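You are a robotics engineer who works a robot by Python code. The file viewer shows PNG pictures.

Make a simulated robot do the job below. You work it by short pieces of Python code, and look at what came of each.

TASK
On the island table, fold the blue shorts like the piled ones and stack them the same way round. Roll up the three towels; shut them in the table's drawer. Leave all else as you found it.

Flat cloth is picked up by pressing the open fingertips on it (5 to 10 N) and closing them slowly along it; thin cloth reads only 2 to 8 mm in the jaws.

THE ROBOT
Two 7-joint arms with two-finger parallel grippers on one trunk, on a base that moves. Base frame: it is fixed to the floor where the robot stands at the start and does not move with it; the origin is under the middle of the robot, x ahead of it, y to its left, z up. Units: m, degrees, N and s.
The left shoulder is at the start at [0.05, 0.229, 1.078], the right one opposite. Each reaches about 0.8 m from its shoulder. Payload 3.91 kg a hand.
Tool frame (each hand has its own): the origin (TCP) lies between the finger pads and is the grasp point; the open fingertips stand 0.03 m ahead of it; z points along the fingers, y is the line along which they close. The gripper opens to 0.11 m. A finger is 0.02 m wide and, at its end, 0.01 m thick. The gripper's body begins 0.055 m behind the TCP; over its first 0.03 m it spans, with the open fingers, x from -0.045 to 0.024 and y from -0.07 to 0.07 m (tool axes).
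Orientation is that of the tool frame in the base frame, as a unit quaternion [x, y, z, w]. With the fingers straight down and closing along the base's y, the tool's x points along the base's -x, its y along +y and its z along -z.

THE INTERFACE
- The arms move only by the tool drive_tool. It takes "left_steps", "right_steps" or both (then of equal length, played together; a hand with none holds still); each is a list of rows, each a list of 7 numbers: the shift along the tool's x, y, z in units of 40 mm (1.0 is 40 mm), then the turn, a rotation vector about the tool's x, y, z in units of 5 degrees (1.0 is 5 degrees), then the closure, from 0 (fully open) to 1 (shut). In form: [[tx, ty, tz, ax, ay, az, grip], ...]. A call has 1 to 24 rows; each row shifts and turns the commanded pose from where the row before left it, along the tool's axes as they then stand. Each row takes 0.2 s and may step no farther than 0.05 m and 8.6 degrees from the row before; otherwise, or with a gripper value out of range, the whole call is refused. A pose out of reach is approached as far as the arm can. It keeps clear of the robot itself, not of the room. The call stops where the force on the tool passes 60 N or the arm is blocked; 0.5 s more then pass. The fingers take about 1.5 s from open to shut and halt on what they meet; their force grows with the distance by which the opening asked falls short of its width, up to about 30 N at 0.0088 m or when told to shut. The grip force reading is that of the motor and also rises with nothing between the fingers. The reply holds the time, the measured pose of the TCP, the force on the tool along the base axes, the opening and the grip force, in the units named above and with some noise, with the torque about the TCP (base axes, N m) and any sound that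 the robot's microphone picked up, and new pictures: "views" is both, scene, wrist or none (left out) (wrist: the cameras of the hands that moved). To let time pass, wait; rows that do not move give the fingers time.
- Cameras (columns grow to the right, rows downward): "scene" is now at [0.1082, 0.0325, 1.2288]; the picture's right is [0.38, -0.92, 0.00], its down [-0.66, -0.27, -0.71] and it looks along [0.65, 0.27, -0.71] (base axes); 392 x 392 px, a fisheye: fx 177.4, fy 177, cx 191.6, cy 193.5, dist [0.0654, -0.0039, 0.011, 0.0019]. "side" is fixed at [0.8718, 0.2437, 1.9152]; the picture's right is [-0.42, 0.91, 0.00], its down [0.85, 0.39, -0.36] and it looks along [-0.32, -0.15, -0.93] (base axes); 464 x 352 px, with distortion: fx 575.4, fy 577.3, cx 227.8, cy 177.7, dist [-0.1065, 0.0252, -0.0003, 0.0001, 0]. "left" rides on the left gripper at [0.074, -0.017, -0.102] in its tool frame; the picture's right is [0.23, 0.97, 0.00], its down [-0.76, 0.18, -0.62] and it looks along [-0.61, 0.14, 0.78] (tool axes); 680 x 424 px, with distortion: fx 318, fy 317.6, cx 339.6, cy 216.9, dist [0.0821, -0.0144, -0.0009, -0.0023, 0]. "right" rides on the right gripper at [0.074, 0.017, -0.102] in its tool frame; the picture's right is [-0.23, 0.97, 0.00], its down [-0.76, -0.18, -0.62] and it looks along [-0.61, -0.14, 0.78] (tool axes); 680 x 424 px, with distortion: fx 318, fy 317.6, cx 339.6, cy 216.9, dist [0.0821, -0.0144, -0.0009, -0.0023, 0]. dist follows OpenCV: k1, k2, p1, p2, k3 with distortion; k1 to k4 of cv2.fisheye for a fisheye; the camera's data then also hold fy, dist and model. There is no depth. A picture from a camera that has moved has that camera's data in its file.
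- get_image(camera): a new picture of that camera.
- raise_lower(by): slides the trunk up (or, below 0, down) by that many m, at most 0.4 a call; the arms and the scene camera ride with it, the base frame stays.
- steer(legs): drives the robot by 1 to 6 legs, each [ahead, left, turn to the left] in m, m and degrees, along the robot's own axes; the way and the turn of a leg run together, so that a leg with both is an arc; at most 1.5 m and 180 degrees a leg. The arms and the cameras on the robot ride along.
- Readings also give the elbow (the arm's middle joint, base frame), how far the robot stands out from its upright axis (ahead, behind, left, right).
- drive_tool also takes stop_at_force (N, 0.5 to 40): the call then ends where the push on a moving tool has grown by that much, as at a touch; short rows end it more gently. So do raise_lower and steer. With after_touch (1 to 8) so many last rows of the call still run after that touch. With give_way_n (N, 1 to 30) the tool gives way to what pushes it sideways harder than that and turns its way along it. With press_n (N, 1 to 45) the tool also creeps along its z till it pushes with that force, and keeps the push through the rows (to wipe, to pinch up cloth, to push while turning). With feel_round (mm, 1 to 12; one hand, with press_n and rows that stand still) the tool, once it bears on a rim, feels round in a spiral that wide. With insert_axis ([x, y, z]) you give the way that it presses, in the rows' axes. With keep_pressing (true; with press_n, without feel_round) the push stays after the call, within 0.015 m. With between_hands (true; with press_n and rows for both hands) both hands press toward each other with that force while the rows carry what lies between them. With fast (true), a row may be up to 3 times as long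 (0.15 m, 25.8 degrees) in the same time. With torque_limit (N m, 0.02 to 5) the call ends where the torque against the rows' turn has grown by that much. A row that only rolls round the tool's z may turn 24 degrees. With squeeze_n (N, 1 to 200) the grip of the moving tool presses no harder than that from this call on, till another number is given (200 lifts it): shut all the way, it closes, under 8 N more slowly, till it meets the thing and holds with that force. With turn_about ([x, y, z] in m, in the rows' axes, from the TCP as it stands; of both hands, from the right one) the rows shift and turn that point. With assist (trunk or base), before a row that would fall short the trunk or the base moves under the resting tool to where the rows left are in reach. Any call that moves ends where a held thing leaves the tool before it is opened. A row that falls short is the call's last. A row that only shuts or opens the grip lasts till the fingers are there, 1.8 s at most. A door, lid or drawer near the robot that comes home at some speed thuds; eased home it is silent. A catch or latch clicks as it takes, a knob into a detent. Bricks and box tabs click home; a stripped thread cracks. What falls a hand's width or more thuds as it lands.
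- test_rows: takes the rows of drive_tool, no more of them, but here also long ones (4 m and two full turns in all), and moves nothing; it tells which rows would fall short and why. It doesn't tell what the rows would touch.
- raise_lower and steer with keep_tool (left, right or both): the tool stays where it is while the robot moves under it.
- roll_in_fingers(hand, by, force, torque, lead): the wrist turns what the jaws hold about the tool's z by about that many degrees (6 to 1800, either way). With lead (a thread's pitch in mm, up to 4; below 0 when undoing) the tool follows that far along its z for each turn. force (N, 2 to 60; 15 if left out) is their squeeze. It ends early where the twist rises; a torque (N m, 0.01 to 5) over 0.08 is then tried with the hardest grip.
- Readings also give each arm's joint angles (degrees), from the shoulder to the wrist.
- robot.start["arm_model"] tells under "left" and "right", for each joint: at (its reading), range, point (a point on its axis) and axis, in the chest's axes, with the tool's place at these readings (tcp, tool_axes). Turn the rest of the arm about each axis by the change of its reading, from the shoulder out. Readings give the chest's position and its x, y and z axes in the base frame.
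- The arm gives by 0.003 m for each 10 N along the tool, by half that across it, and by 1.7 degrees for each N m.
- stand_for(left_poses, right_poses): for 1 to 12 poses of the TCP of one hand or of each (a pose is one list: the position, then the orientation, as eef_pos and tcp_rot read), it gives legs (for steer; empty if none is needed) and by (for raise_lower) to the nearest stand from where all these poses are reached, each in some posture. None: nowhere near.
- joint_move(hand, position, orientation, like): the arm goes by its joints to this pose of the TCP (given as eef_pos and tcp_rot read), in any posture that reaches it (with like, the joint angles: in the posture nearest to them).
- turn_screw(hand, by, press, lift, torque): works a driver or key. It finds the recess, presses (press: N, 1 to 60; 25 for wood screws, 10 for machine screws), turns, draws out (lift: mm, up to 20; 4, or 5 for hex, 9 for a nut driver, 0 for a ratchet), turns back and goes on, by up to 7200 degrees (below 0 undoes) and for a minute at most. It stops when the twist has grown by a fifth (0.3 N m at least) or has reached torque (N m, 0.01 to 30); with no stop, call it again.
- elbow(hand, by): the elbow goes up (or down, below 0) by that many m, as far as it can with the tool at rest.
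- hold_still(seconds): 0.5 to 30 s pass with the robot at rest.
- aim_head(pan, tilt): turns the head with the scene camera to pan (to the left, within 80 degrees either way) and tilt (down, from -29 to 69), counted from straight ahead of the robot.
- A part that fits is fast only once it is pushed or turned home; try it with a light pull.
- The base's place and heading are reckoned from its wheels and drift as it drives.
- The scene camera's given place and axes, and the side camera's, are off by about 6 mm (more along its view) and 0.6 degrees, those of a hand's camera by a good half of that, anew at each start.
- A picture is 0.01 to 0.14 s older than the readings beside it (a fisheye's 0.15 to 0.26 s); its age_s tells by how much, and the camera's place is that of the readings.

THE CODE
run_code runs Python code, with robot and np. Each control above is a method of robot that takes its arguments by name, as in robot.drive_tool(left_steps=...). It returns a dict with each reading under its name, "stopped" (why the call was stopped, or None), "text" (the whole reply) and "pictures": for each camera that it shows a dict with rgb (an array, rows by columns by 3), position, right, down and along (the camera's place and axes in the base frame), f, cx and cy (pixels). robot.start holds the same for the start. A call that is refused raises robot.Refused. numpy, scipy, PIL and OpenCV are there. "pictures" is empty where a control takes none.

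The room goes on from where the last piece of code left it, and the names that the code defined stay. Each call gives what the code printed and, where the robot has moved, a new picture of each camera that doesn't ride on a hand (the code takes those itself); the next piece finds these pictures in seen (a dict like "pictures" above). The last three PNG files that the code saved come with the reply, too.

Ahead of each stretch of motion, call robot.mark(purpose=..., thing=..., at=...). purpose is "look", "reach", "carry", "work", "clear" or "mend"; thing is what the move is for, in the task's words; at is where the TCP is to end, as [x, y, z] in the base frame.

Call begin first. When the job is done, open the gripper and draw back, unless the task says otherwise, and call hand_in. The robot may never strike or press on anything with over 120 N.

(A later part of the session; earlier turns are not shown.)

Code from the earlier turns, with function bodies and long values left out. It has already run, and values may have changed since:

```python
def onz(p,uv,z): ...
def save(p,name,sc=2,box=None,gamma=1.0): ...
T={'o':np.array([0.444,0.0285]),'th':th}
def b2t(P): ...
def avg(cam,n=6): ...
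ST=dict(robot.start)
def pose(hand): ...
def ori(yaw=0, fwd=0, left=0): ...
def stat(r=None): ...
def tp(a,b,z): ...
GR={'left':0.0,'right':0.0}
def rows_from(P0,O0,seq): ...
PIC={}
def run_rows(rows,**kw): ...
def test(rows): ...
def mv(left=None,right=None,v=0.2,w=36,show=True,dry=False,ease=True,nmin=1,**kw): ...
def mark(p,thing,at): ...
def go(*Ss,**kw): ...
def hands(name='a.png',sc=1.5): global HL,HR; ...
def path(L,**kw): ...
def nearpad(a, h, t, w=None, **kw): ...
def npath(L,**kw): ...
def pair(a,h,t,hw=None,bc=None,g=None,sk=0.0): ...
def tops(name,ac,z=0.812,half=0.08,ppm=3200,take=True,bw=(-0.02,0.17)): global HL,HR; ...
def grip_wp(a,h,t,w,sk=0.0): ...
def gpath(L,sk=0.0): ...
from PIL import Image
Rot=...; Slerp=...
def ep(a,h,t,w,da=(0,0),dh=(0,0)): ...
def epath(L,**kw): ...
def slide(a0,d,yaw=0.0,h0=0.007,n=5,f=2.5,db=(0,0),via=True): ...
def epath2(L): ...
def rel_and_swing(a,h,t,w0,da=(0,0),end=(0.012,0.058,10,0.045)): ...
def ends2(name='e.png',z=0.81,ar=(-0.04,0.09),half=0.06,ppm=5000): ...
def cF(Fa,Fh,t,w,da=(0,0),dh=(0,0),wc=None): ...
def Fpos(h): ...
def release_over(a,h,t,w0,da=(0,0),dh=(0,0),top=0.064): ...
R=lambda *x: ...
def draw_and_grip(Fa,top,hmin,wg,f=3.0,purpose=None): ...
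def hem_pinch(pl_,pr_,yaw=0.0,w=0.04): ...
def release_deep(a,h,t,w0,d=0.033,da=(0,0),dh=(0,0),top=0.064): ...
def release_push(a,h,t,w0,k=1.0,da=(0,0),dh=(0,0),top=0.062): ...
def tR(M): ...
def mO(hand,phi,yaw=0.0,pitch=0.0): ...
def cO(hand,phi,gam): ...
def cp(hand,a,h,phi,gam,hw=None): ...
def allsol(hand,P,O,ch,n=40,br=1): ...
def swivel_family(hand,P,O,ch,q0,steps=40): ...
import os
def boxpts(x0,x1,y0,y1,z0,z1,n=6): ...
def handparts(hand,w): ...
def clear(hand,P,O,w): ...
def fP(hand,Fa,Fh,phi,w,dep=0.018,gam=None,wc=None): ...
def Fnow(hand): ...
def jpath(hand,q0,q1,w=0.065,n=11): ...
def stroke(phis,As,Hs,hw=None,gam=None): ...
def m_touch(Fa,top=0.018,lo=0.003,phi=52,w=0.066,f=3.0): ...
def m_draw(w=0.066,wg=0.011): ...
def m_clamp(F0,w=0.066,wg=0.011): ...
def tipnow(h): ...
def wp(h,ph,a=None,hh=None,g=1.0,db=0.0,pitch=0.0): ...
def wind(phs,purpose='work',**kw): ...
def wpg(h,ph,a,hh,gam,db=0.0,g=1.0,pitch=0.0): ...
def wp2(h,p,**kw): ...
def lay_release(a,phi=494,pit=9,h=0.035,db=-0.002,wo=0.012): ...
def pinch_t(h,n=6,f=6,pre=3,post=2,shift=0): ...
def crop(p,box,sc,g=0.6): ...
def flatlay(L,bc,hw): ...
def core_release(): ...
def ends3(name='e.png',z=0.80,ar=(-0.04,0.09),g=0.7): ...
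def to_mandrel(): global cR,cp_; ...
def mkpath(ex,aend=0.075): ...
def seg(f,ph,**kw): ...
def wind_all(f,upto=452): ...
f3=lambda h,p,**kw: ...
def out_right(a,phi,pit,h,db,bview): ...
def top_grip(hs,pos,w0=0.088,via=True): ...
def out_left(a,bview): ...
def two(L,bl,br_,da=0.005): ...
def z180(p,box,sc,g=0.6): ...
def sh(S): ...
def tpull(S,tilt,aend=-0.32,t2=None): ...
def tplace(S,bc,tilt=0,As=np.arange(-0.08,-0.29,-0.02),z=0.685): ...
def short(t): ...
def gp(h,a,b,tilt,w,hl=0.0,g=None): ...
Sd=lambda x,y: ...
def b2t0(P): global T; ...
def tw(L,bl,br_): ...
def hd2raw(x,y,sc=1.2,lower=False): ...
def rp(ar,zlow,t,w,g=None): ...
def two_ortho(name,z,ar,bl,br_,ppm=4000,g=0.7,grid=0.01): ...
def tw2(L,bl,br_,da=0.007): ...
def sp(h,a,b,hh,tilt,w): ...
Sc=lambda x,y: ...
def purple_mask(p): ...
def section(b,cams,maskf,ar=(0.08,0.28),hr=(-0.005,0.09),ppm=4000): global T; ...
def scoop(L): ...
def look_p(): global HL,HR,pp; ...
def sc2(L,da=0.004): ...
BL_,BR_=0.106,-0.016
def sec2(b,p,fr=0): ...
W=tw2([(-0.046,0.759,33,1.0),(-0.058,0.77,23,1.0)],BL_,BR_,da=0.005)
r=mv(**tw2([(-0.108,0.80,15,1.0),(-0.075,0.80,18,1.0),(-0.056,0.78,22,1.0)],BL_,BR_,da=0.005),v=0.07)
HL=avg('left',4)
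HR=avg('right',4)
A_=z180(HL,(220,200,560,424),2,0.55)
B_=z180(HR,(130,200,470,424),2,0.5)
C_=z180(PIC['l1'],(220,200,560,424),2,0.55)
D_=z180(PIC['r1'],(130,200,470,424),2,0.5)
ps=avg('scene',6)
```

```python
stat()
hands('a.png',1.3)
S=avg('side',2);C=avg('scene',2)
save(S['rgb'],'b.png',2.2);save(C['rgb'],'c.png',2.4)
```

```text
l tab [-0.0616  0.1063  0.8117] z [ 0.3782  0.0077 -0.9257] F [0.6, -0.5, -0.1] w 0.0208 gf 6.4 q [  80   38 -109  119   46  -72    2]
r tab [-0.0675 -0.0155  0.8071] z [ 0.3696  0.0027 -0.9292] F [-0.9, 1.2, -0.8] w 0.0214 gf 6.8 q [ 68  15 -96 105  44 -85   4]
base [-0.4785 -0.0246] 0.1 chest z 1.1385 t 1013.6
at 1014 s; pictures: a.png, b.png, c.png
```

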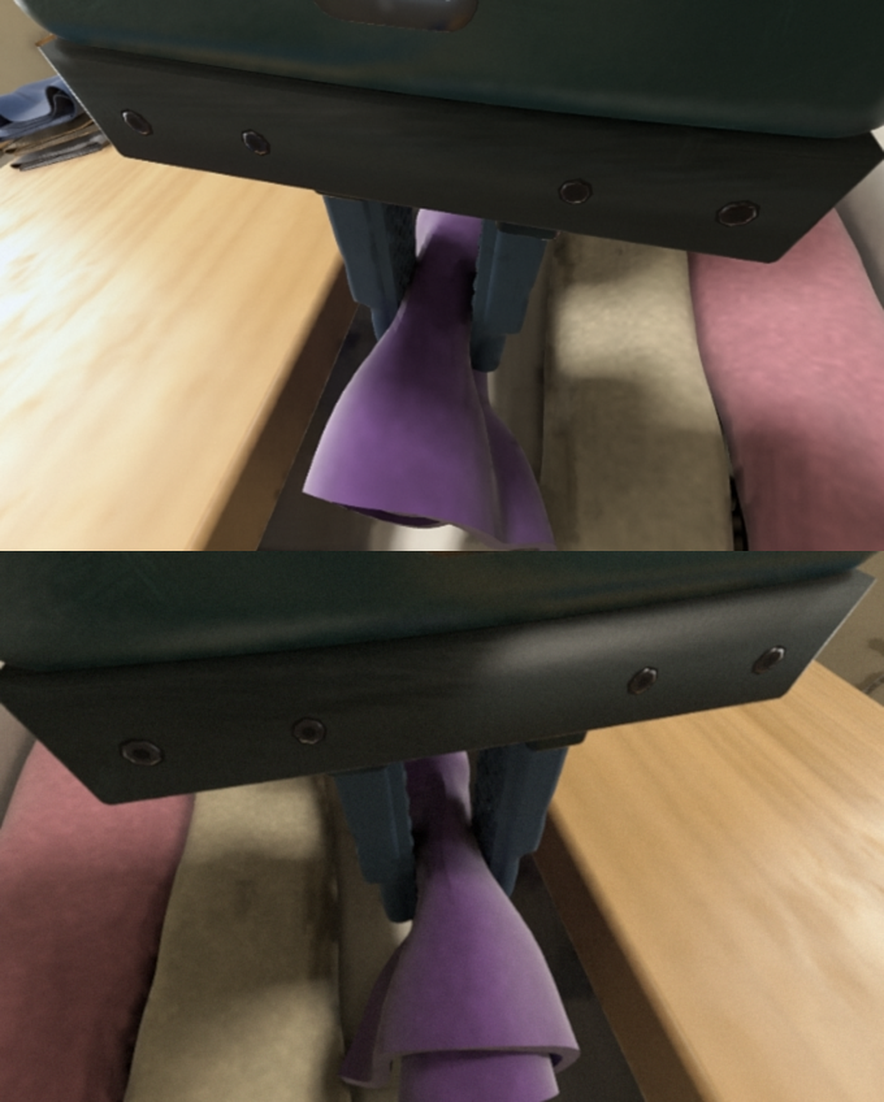

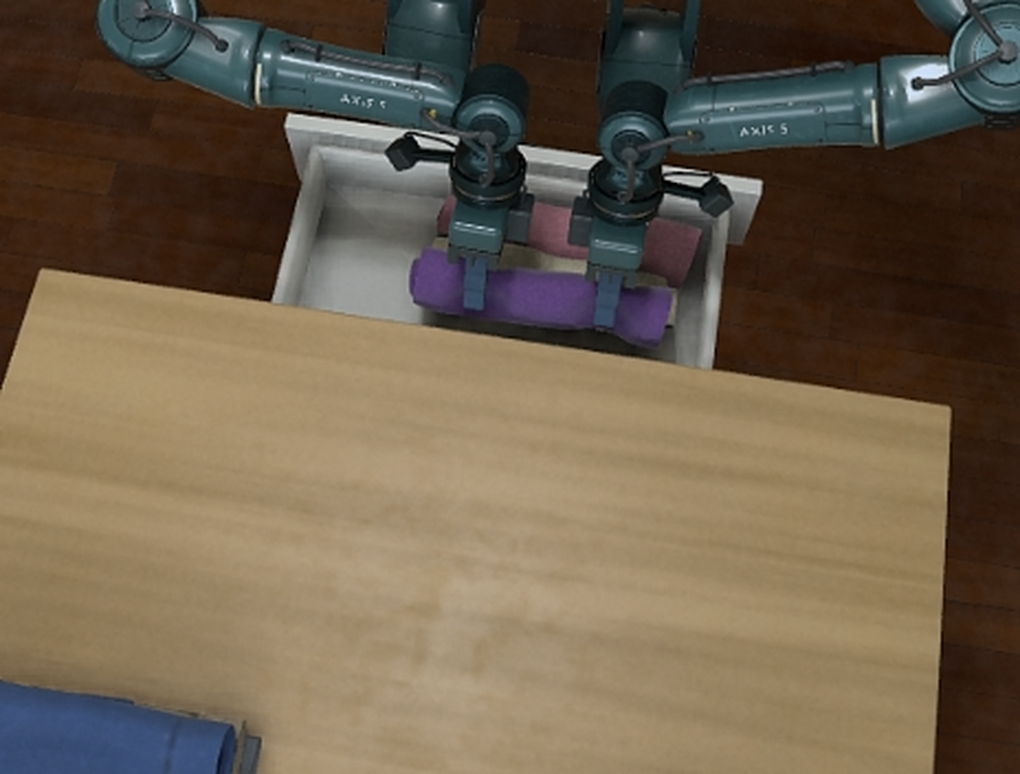

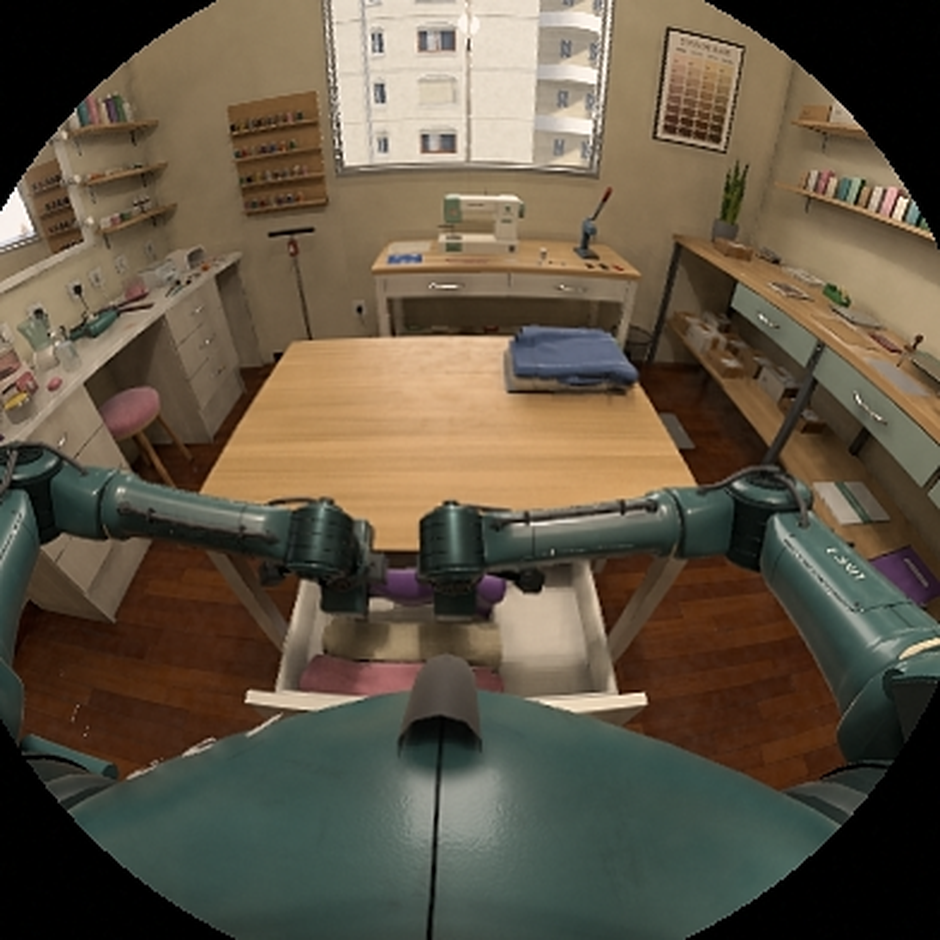

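```python
W=tw2([(-0.045,0.752,30,1.0),(-0.04,0.728,30,1.0),(-0.052,0.708,25,1.0),(-0.060,0.700,23,1.0)],BL_,BR_,da=0.005)
r=mv(**W,dry=True)
mark('carry','purple towel',W['right'][-1][0])
r=mv(**W,v=0.05)
hands('a.png',1.3)
S=avg('side',2);save(S['rgb'][:220,100:400],'b.png',3.3)
```

```text
4 rows: every row is in reach
l tab [-0.0667  0.1052  0.7333] z [ 0.3911 -0.0043 -0.9203] F [1.4, -0.8, 2.3] w 0.0208 gf 6.1 q [  71   35 -114  110   35  -65    6]
r tab [-0.0712 -0.016   0.7283] z [ 0.3942 -0.0017 -0.919 ] F [-0.4, 1.8, 1.0] w 0.0214 gf 6.3 q [  61   14 -102   97   35  -78    6]
base [-0.4785 -0.0246] 0.1 chest z 1.1389 t 1016.0
  > left joints allow a turn about the tool's z of: [200.0, -240.0]
  > right joints allow a turn about the tool's z of: [210.0, -210.0]
  err left 1.4 mm 0.3 deg
  err right 0.9 mm 0.3 deg
at 1016 s; pictures: scene, side, a.png, b.png
```

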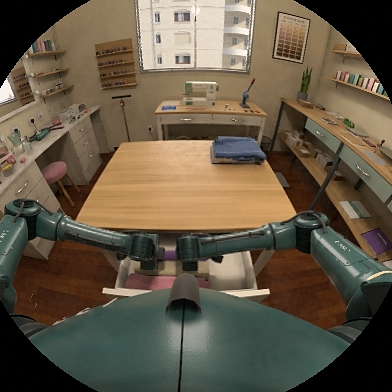

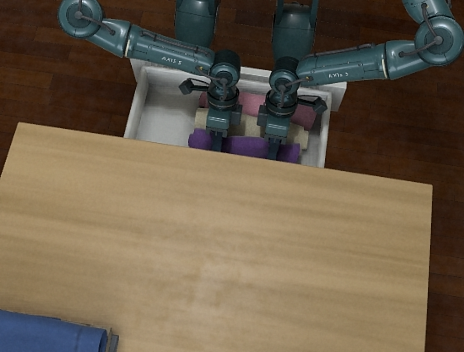

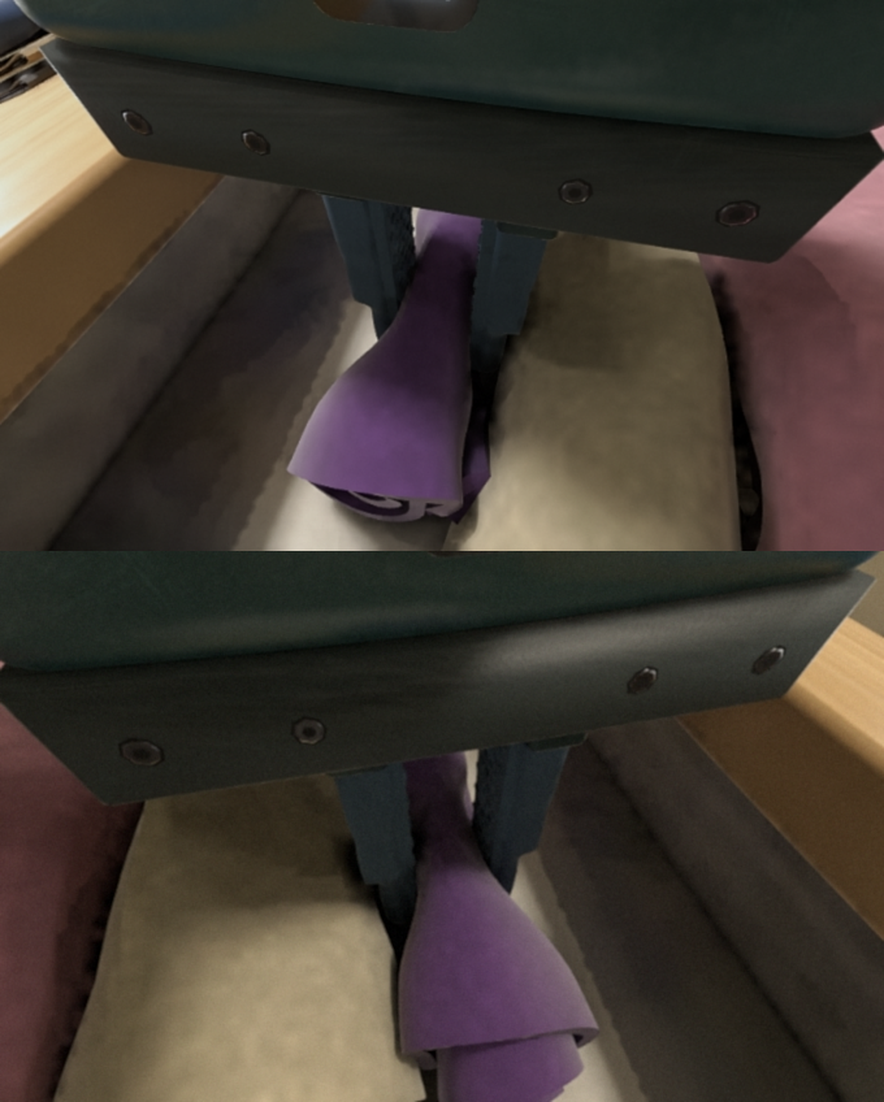

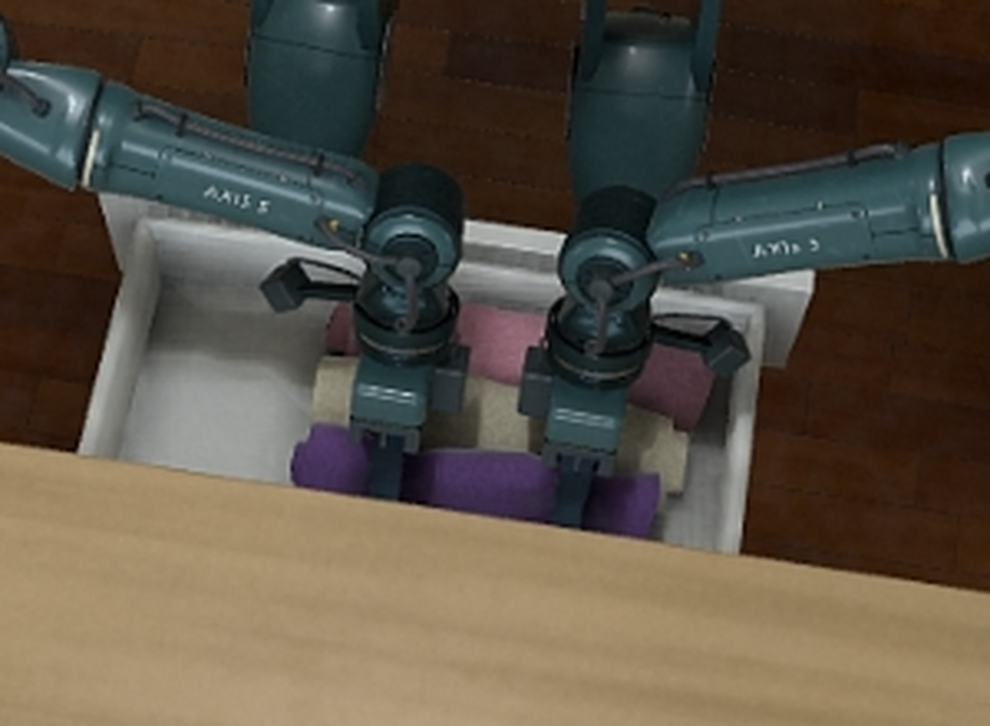

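```python
ws=np.linspace(0.024,0.062,10)
L=[rp(-0.070-0.003*k,0.692-0.003*k,23+3*k,w) for k,w in zip(np.linspace(0.1,1,10),ws)]
L+= [L[-1]]*2
W=tw2(L,BL_,BR_,da=0.005)
rows={h:rows_from(*pose(h),W[h]) for h in W}
print(short(test(rows)['text']))
mark('clear','purple towel',W['right'][-1][0])
r=run_rows(rows,squeeze_n=200);stat(r)
hands('a.png',1.3)
S=avg('side',2);save(S['rgb'][:220,100:400],'b.png',3.3)
```

```text
every row is in reach
l tab [-0.0532  0.1064  0.7378] z [ 0.438   0.0042 -0.899 ] F [0.5, -0.5, 0.8] w 0.0614 gf 0.0 q [  71   35 -113  110   33  -65    6]
r tab [-0.0583 -0.0163  0.734 ] z [ 0.4344 -0.0005 -0.9007] F [-1.4, 1.1, -0.7] w 0.0624 gf 0.0 q [  62   13 -103   96   33  -77    7]
base [-0.4785 -0.0246] 0.1 chest z 1.1392 t 1018.5
  > left_mean force: [0.74, -0.66, 0.72]
  > right_mean force: [-1.29, 1.22, -0.61]
  > left joints allow a turn about the tool's z of: [200.0, -240.0]
  > right joints allow a turn about the tool's z of: [210.0, -210.0]
at 1019 s; pictures: scene, side, a.png, b.png
```

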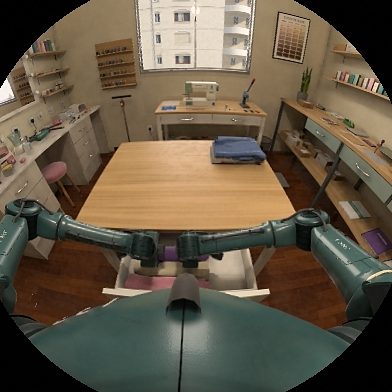

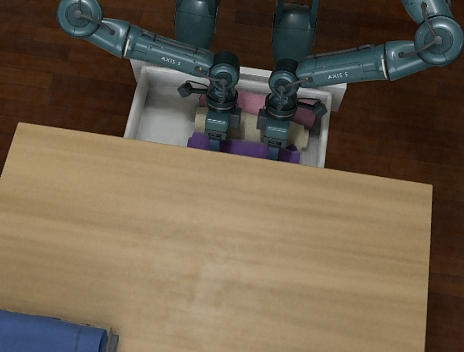

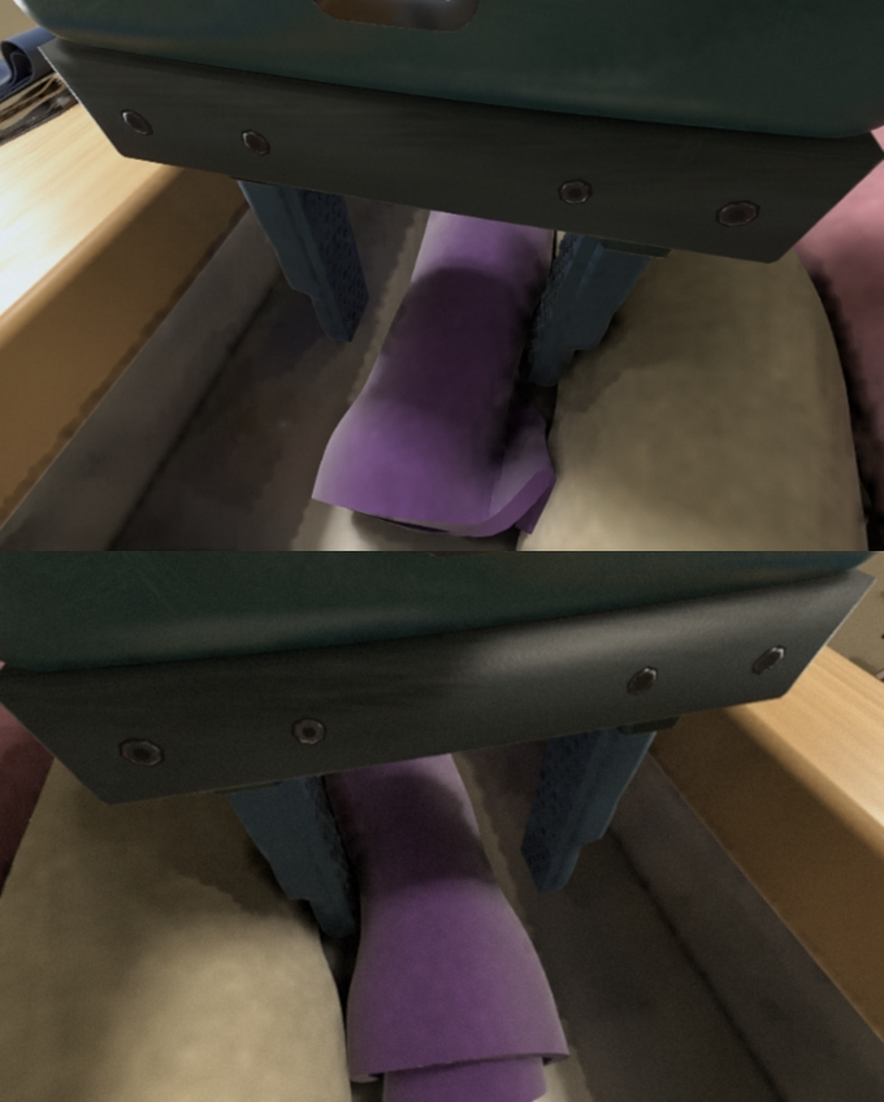

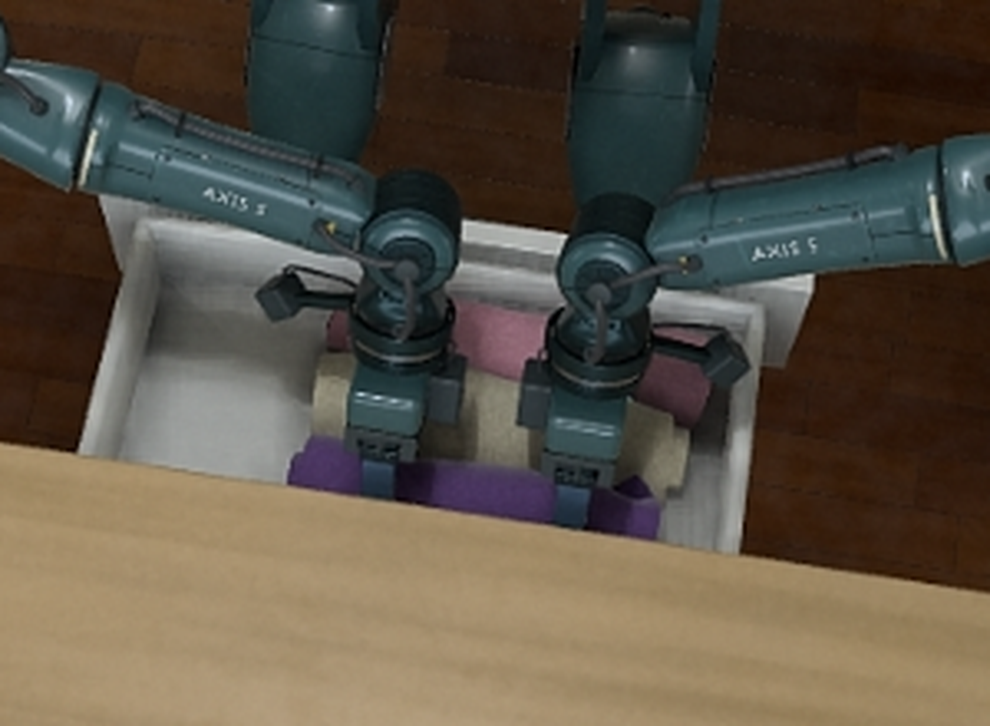

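```python
stat()
HL=avg('left',3);HR=avg('right',3)
a=z180(HL,(180,120,520,424),3,0.6);b=z180(HR,(180,120,520,424),3,0.6)
a.save('a.png');b.save('b.png')
```

```text
l tab [-0.0532  0.1064  0.7378] z [ 0.438   0.0042 -0.899 ] F [0.5, -0.5, 0.8] w 0.0614 gf 0.0 q [  71   35 -113  110   33  -65    6]
r tab [-0.0583 -0.0163  0.734 ] z [ 0.4344 -0.0005 -0.9007] F [-1.4, 1.1, -0.7] w 0.0624 gf 0.0 q [  62   13 -103   96   33  -77    7]
base [-0.4785 -0.0246] 0.1 chest z 1.1392 t 1018.5
at 1019 s; pictures: a.png, b.png
```

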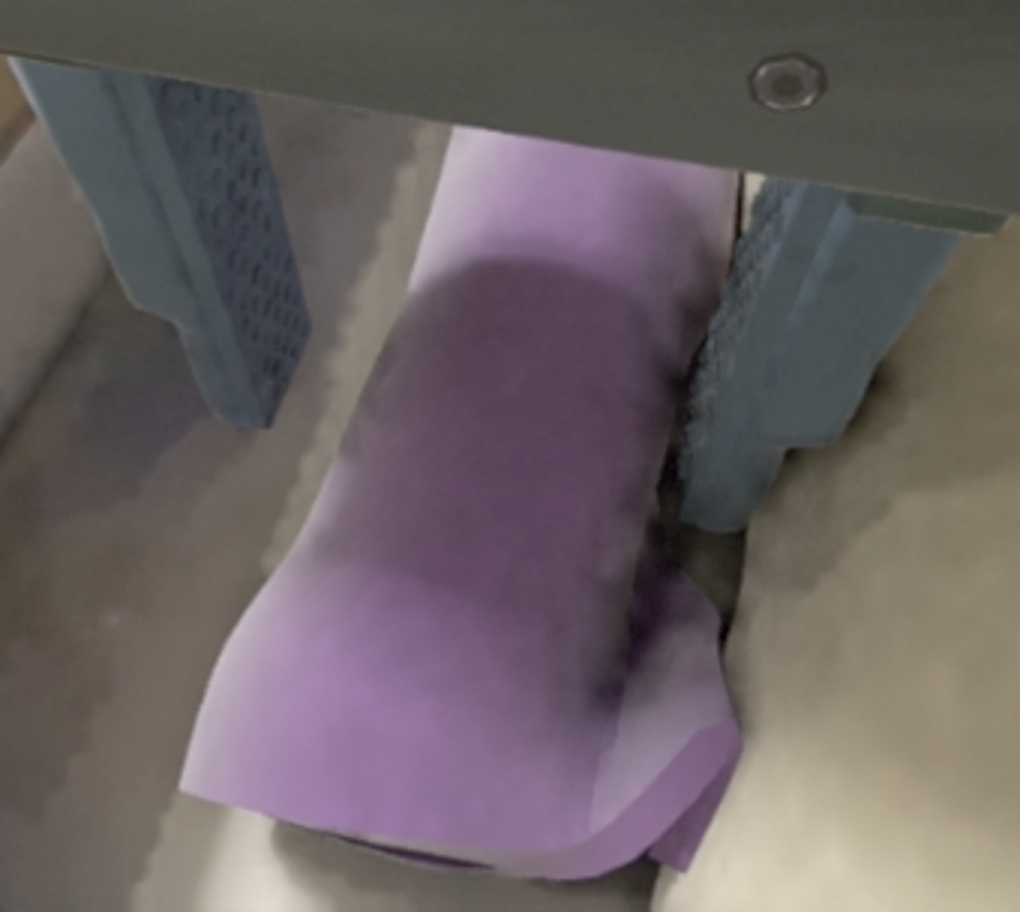

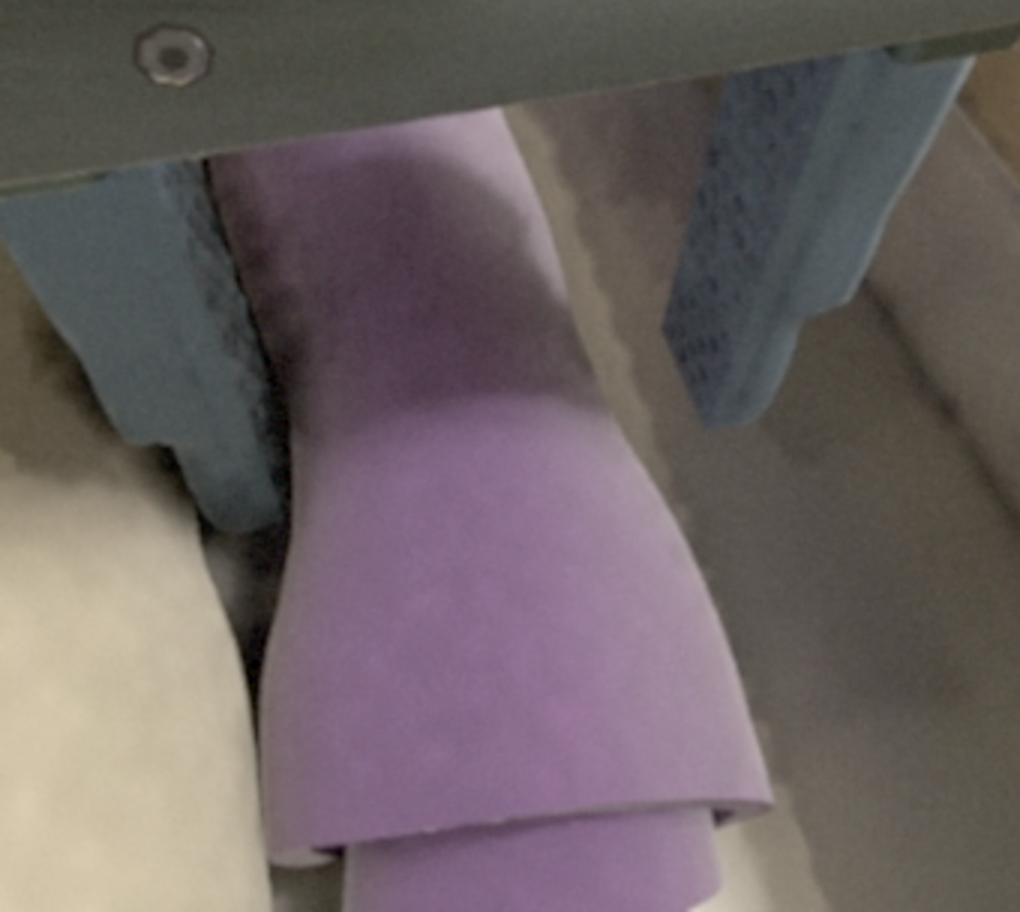

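```python
L=[rp(-0.077,0.712,26,0.058),rp(-0.086,0.742,26,0.05),rp(-0.10,0.785,26,0.046),rp(-0.125,0.83,26,0.046)]
W=tw2(L,BL_,BR_,da=0.005)
r=mv(**W,dry=True)
mark('clear','purple towel',W['right'][-1][0])
r=mv(**W,v=0.06)
hands('a.png',1.3)
S=avg('side',2);save(S['rgb'][:220,100:400],'b.png',3.3)
C=avg('scene',2);save(C['rgb'][180:330,100:290],'c.png',5)
```

```text
5 rows: every row is in reach
l tab [-0.1125  0.1065  0.8763] z [ 0.4346 -0.0018 -0.9006] F [1.0, -0.4, 0.2] w 0.0474 gf 0.0 q [  84   42 -106  135   47  -82    9]
r tab [-0.1185 -0.0157  0.8711] z [ 0.4436 -0.0016 -0.8962] F [-0.8, 1.5, -0.7] w 0.0474 gf 0.1 q [ 71  14 -94 120  45 -99  14]
base [-0.4785 -0.0246] 0.1 chest z 1.1387 t 1021.7
  > left joints allow a turn about the tool's z of: [210.0, -220.0]
  > right joints allow a turn about the tool's z of: [180.0, -220.0]
  err left 0.6 mm 0.3 deg
  err right 1.1 mm 0.4 deg
at 1022 s; pictures: scene, side, a.png, b.png, c.png
```

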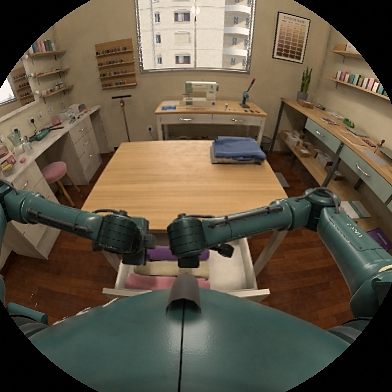

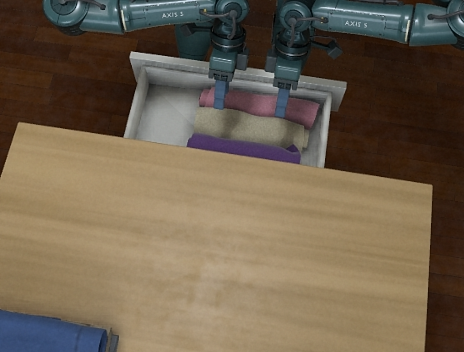

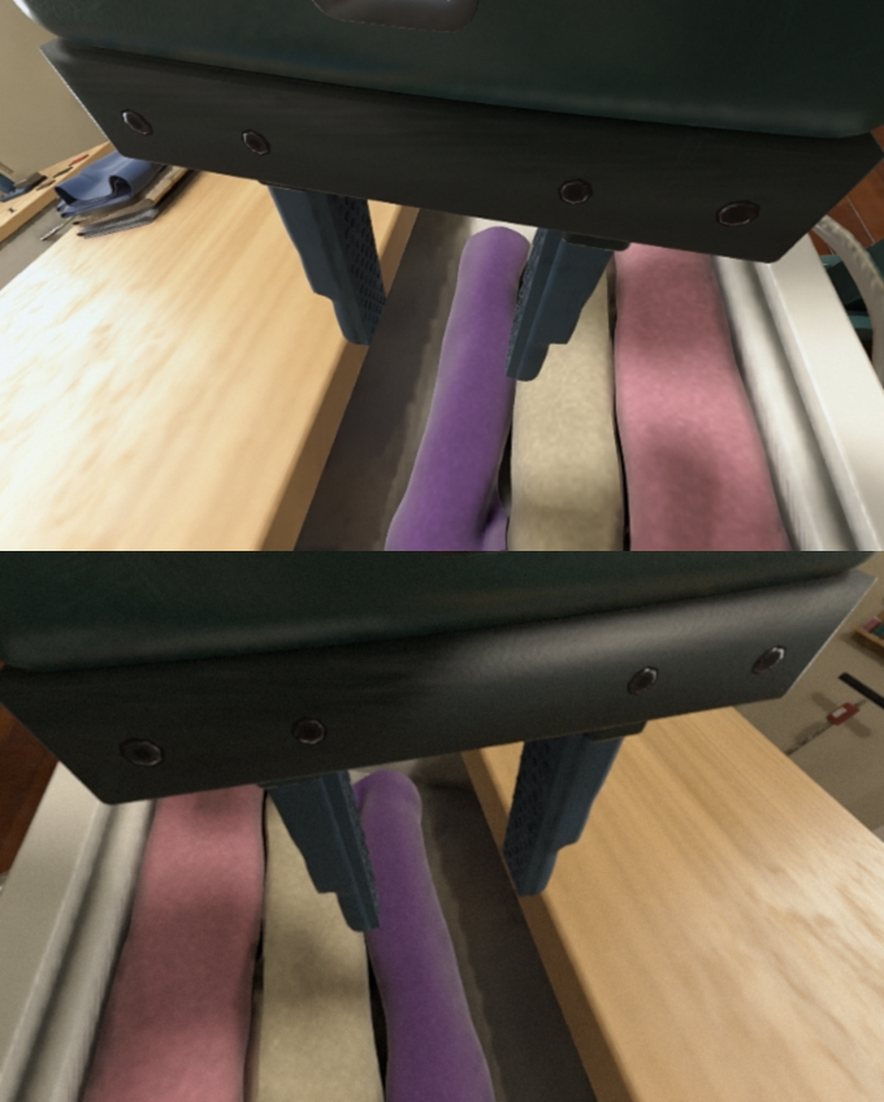

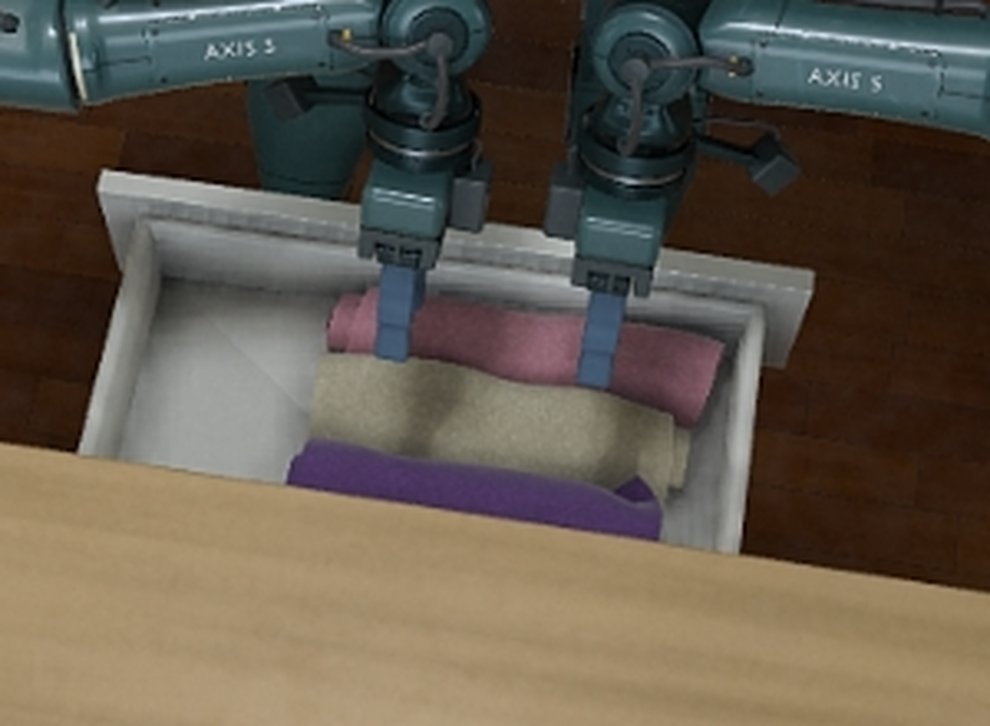

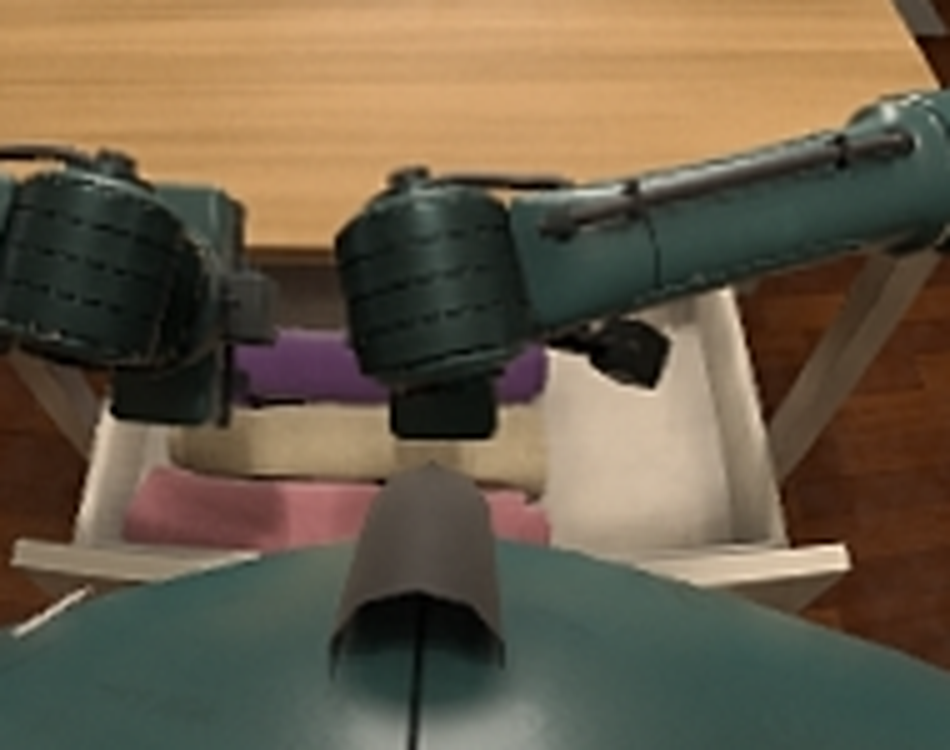

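```python
print({k:ST[k] for k in ST if 'stand' in k or 'elbow' in k})
def tipat(a,b,z,O): return tp(a,b,z)-0.03*O[:,2]
for Sa in (-0.58,-0.62,-0.66):
  for t0,t1,b in ((45,55,-0.12),(50,50,-0.12),(55,55,-0.12)):
    S=(Sa,-0.025,0);d=sh(S)
    O0=ori(90,t0,0);O1=ori(90,t1,0)
    W=[(tipat(-0.27,-0.07,0.80,ori(90,38,0))+d,ori(90,38,0),0.8),(tipat(-0.275,b,0.725,O0)+d,O0,1),(tipat(-0.24,b,0.71,O0)+d,O0,1),(tipat(0.005,b,0.71,O1)+d,O1,1)]
    rows={'right':rows_from(*pose('right'),W)}
    print(Sa,t0,t1,short(test(rows)['text']))
```

```text
{'left_elbow': [0.111, 0.3522, 1.1101], 'right_elbow': [0.3901, -0.3022, 1.0402], 'stands out': [0.41, 0.3, 0.49, 0.34]}
-0.58 45 55 every row is in reach
-0.58 50 50 right hand would fall short: row 2 (row 2: the arm would meet the robot's body; short by 0.009 m and 1.0 degrees; another posture 
-0.58 55 55 right hand would fall short: row 2 (row 2: the arm would meet the robot's body; short by 0.032 m and 6.0 degrees; another posture 
-0.62 45 55 every row is in reach
-0.62 50 50 every row is in reach
-0.62 55 55 every row is in reach
-0.66 45 55 every row is in reach
-0.66 50 50 every row is in reach
-0.66 55 55 every row is in reach
at 1022 s; pictures: scene, side
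```

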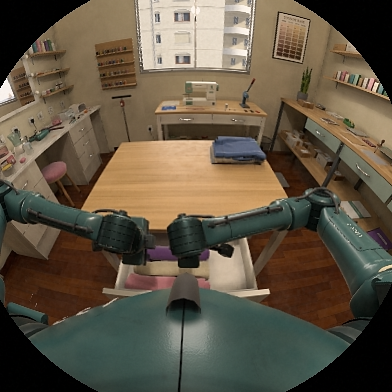

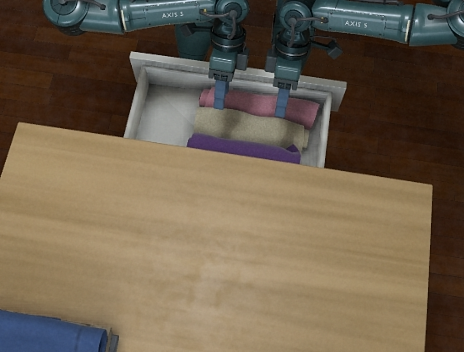

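```python
print('start in table frame',b2t([0,0,0]),np.degrees(T['th']))
S=avg('side',3)
for uv in [(130,52.5),(347,82.5)]:
    print(uv,b2t0(onz(S,np.array([uv],float),0.77)))
for uv in [(18.5,122.5),(432,184.5)]:
    print(uv,b2t0(onz(S,np.array([uv],float),0.80)))
save(robot.start['pictures']['scene']['rgb'],'a.png',2.2)
save(robot.start['pictures']['side']['rgb'],'b.png',2.2)
print([n for n in os.listdir('.') if n.endswith('.png')][:60])
```

```text
start in table frame [-0.407   0.1037  0.    ] 18.9
(130, 52.5) [[-0.2336 -0.2536  0.77  ]]
(347, 82.5) [[-0.2369  0.2551  0.77  ]]
(18.5, 122.5) [[-0.003  -0.4471  0.8   ]]
(432, 184.5) [[-0.0062  0.4499  0.8   ]]
['s0.png', 'left0.png', 't.png', 'sd.png', 'a.png', 'c.png', 's.png', 'sc.png', 'z0.png', 'side0.png', 'so.png', 's1.png', 'o1.png', 'd.png', 'right0.png', 'l0.png', 'z.png', 'scene0.png', 'a0.png', 'e.png', 'o2.png', 'r0.png', 'x.png', 'b.png']
at 1022 s; pictures: a.png, b.png
```

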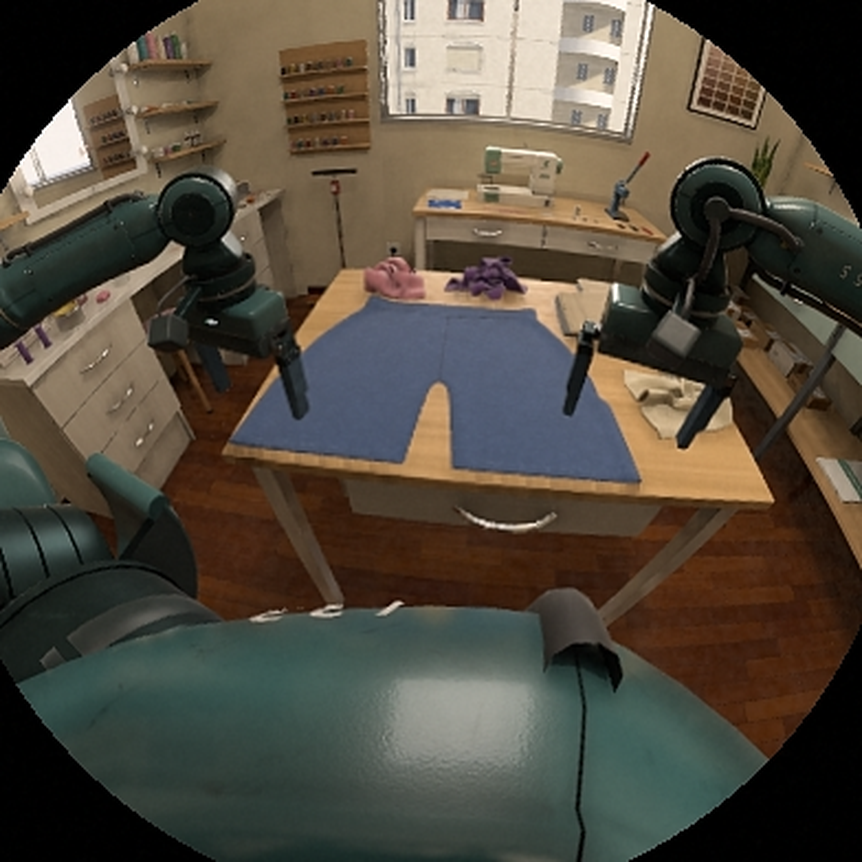

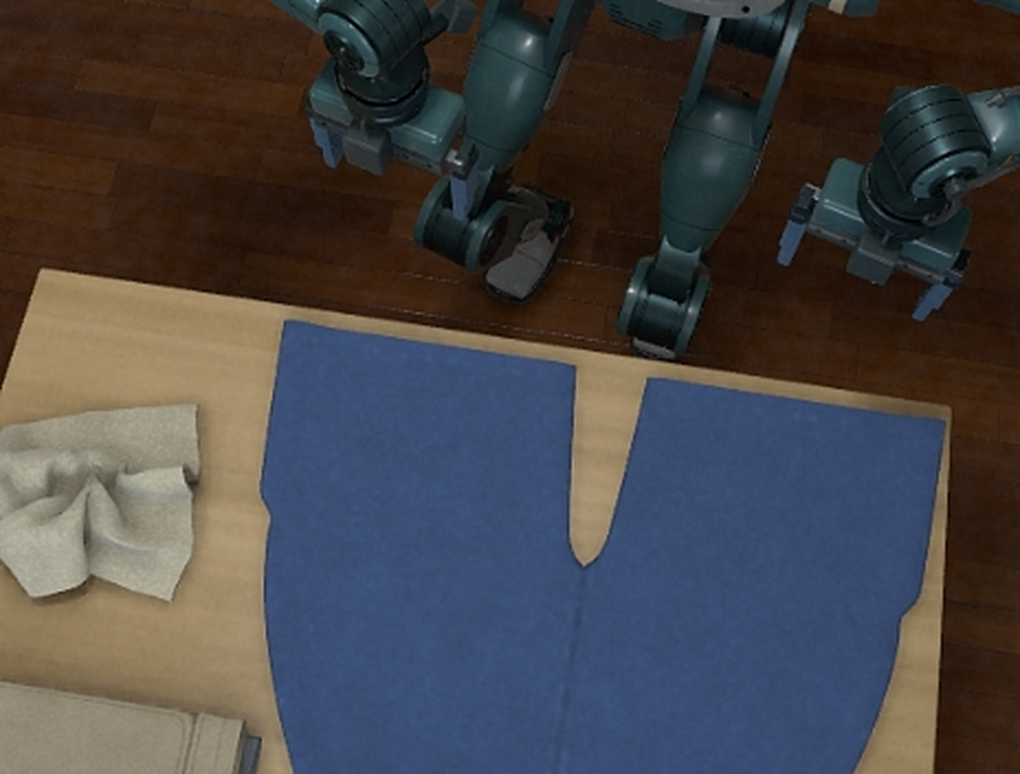

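```python
S_=(-0.60,-0.025,0)
O0=ori(90,46,0);Om=ori(90,36,0)
mark('reach','drawer',tipat(-0.262,-0.125,0.715,O0))
r=go(S_);stat(r)
if not r.get('stopped'):
    OL=ori(-75,15,0)
    WR=[(tipat(-0.268,-0.07,0.805,Om),Om,0.85),(tipat(-0.274,-0.12,0.74,O0),O0,1.0),(tipat(-0.262,-0.125,0.715,O0),O0,1.0)]
    PL0,OL0=pose('left');PL1=tp(-0.27,0.22,0.93)
    sl=Slerp([0,1],Rot.from_matrix([OL0,OL]))
    WL=[(PL0+(PL1-PL0)*k,sl(k).as_matrix(),GR['left']*(1-k)) for k in (0.45,0.88,1.0)]
    t=mv(left=WL,right=WR,v=0.12,dry=True)
    if 'every row is in reach' in t['text']:
        r=mv(left=WL,right=WR,v=0.12)
    HR=avg('right',2);save(HR['rgb'][::-1,::-1],'a.png',1.5)
    C=avg('scene',2);save(C['rgb'][150:330,90:290],'c.png',5)
```

```text
legs [[-0.121 -0.    -0.1  ]]
l tab [-0.2373  0.1055  0.8762] z [ 0.4346 -0.0018 -0.9006] F [0.6, -0.5, 0.2] w 0.0474 gf 0.0 q [  84   42 -106  135   47  -82    9]
r tab [-0.2434 -0.017   0.8707] z [ 0.4436 -0.0016 -0.8962] F [-1.3, 1.5, -0.4] w 0.0474 gf 0.1 q [ 71  14 -94 120  45 -99  14]
base [-0.6039 -0.0254] 0.3 chest z 1.1389 t 1023.2
l tab [-0.2373  0.1055  0.8762] z [ 0.4346 -0.0018 -0.9006] F [0.6, -0.5, 0.2] w 0.0474 gf 0.0 q [  84   42 -106  135   47  -82    9]
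r tab [-0.2434 -0.017   0.8707] z [ 0.4436 -0.0016 -0.8962] F [-1.3, 1.5, -0.4] w 0.0474 gf 0.1 q [ 71  14 -94 120  45 -99  14]
base [-0.6039 -0.0254] 0.3 chest z 1.1389 t 1023.2
10 rows: every row is in reach
l tab [-0.2697  0.2211  0.9295] z [ 0.2637  0.0017 -0.9646] F [0.6, -0.9, 0.0] w 0.1098 gf 0.0 q [ 92  72 -99 142  70 -80  -4]
r tab [-0.2833 -0.1245  0.7356] z [ 0.7195 -0.0006 -0.6945] F [-1.9, 2.5, -0.3] w 0.0 gf 23.2 q [  60   27 -126  123   -4  -93   32]
base [-0.6045 -0.0255] 0.3 chest z 1.1392 t 1026.3
  > left joints allow a turn about the tool's z of: [170.0, -170.0]
  > right joints allow a turn about the tool's z of: [190.0, -230.0]
  err left 1.2 mm 0.4 deg
  err right 0.6 mm 0.1 deg
at 1026 s; pictures: scene, side, a.png, c.png
```

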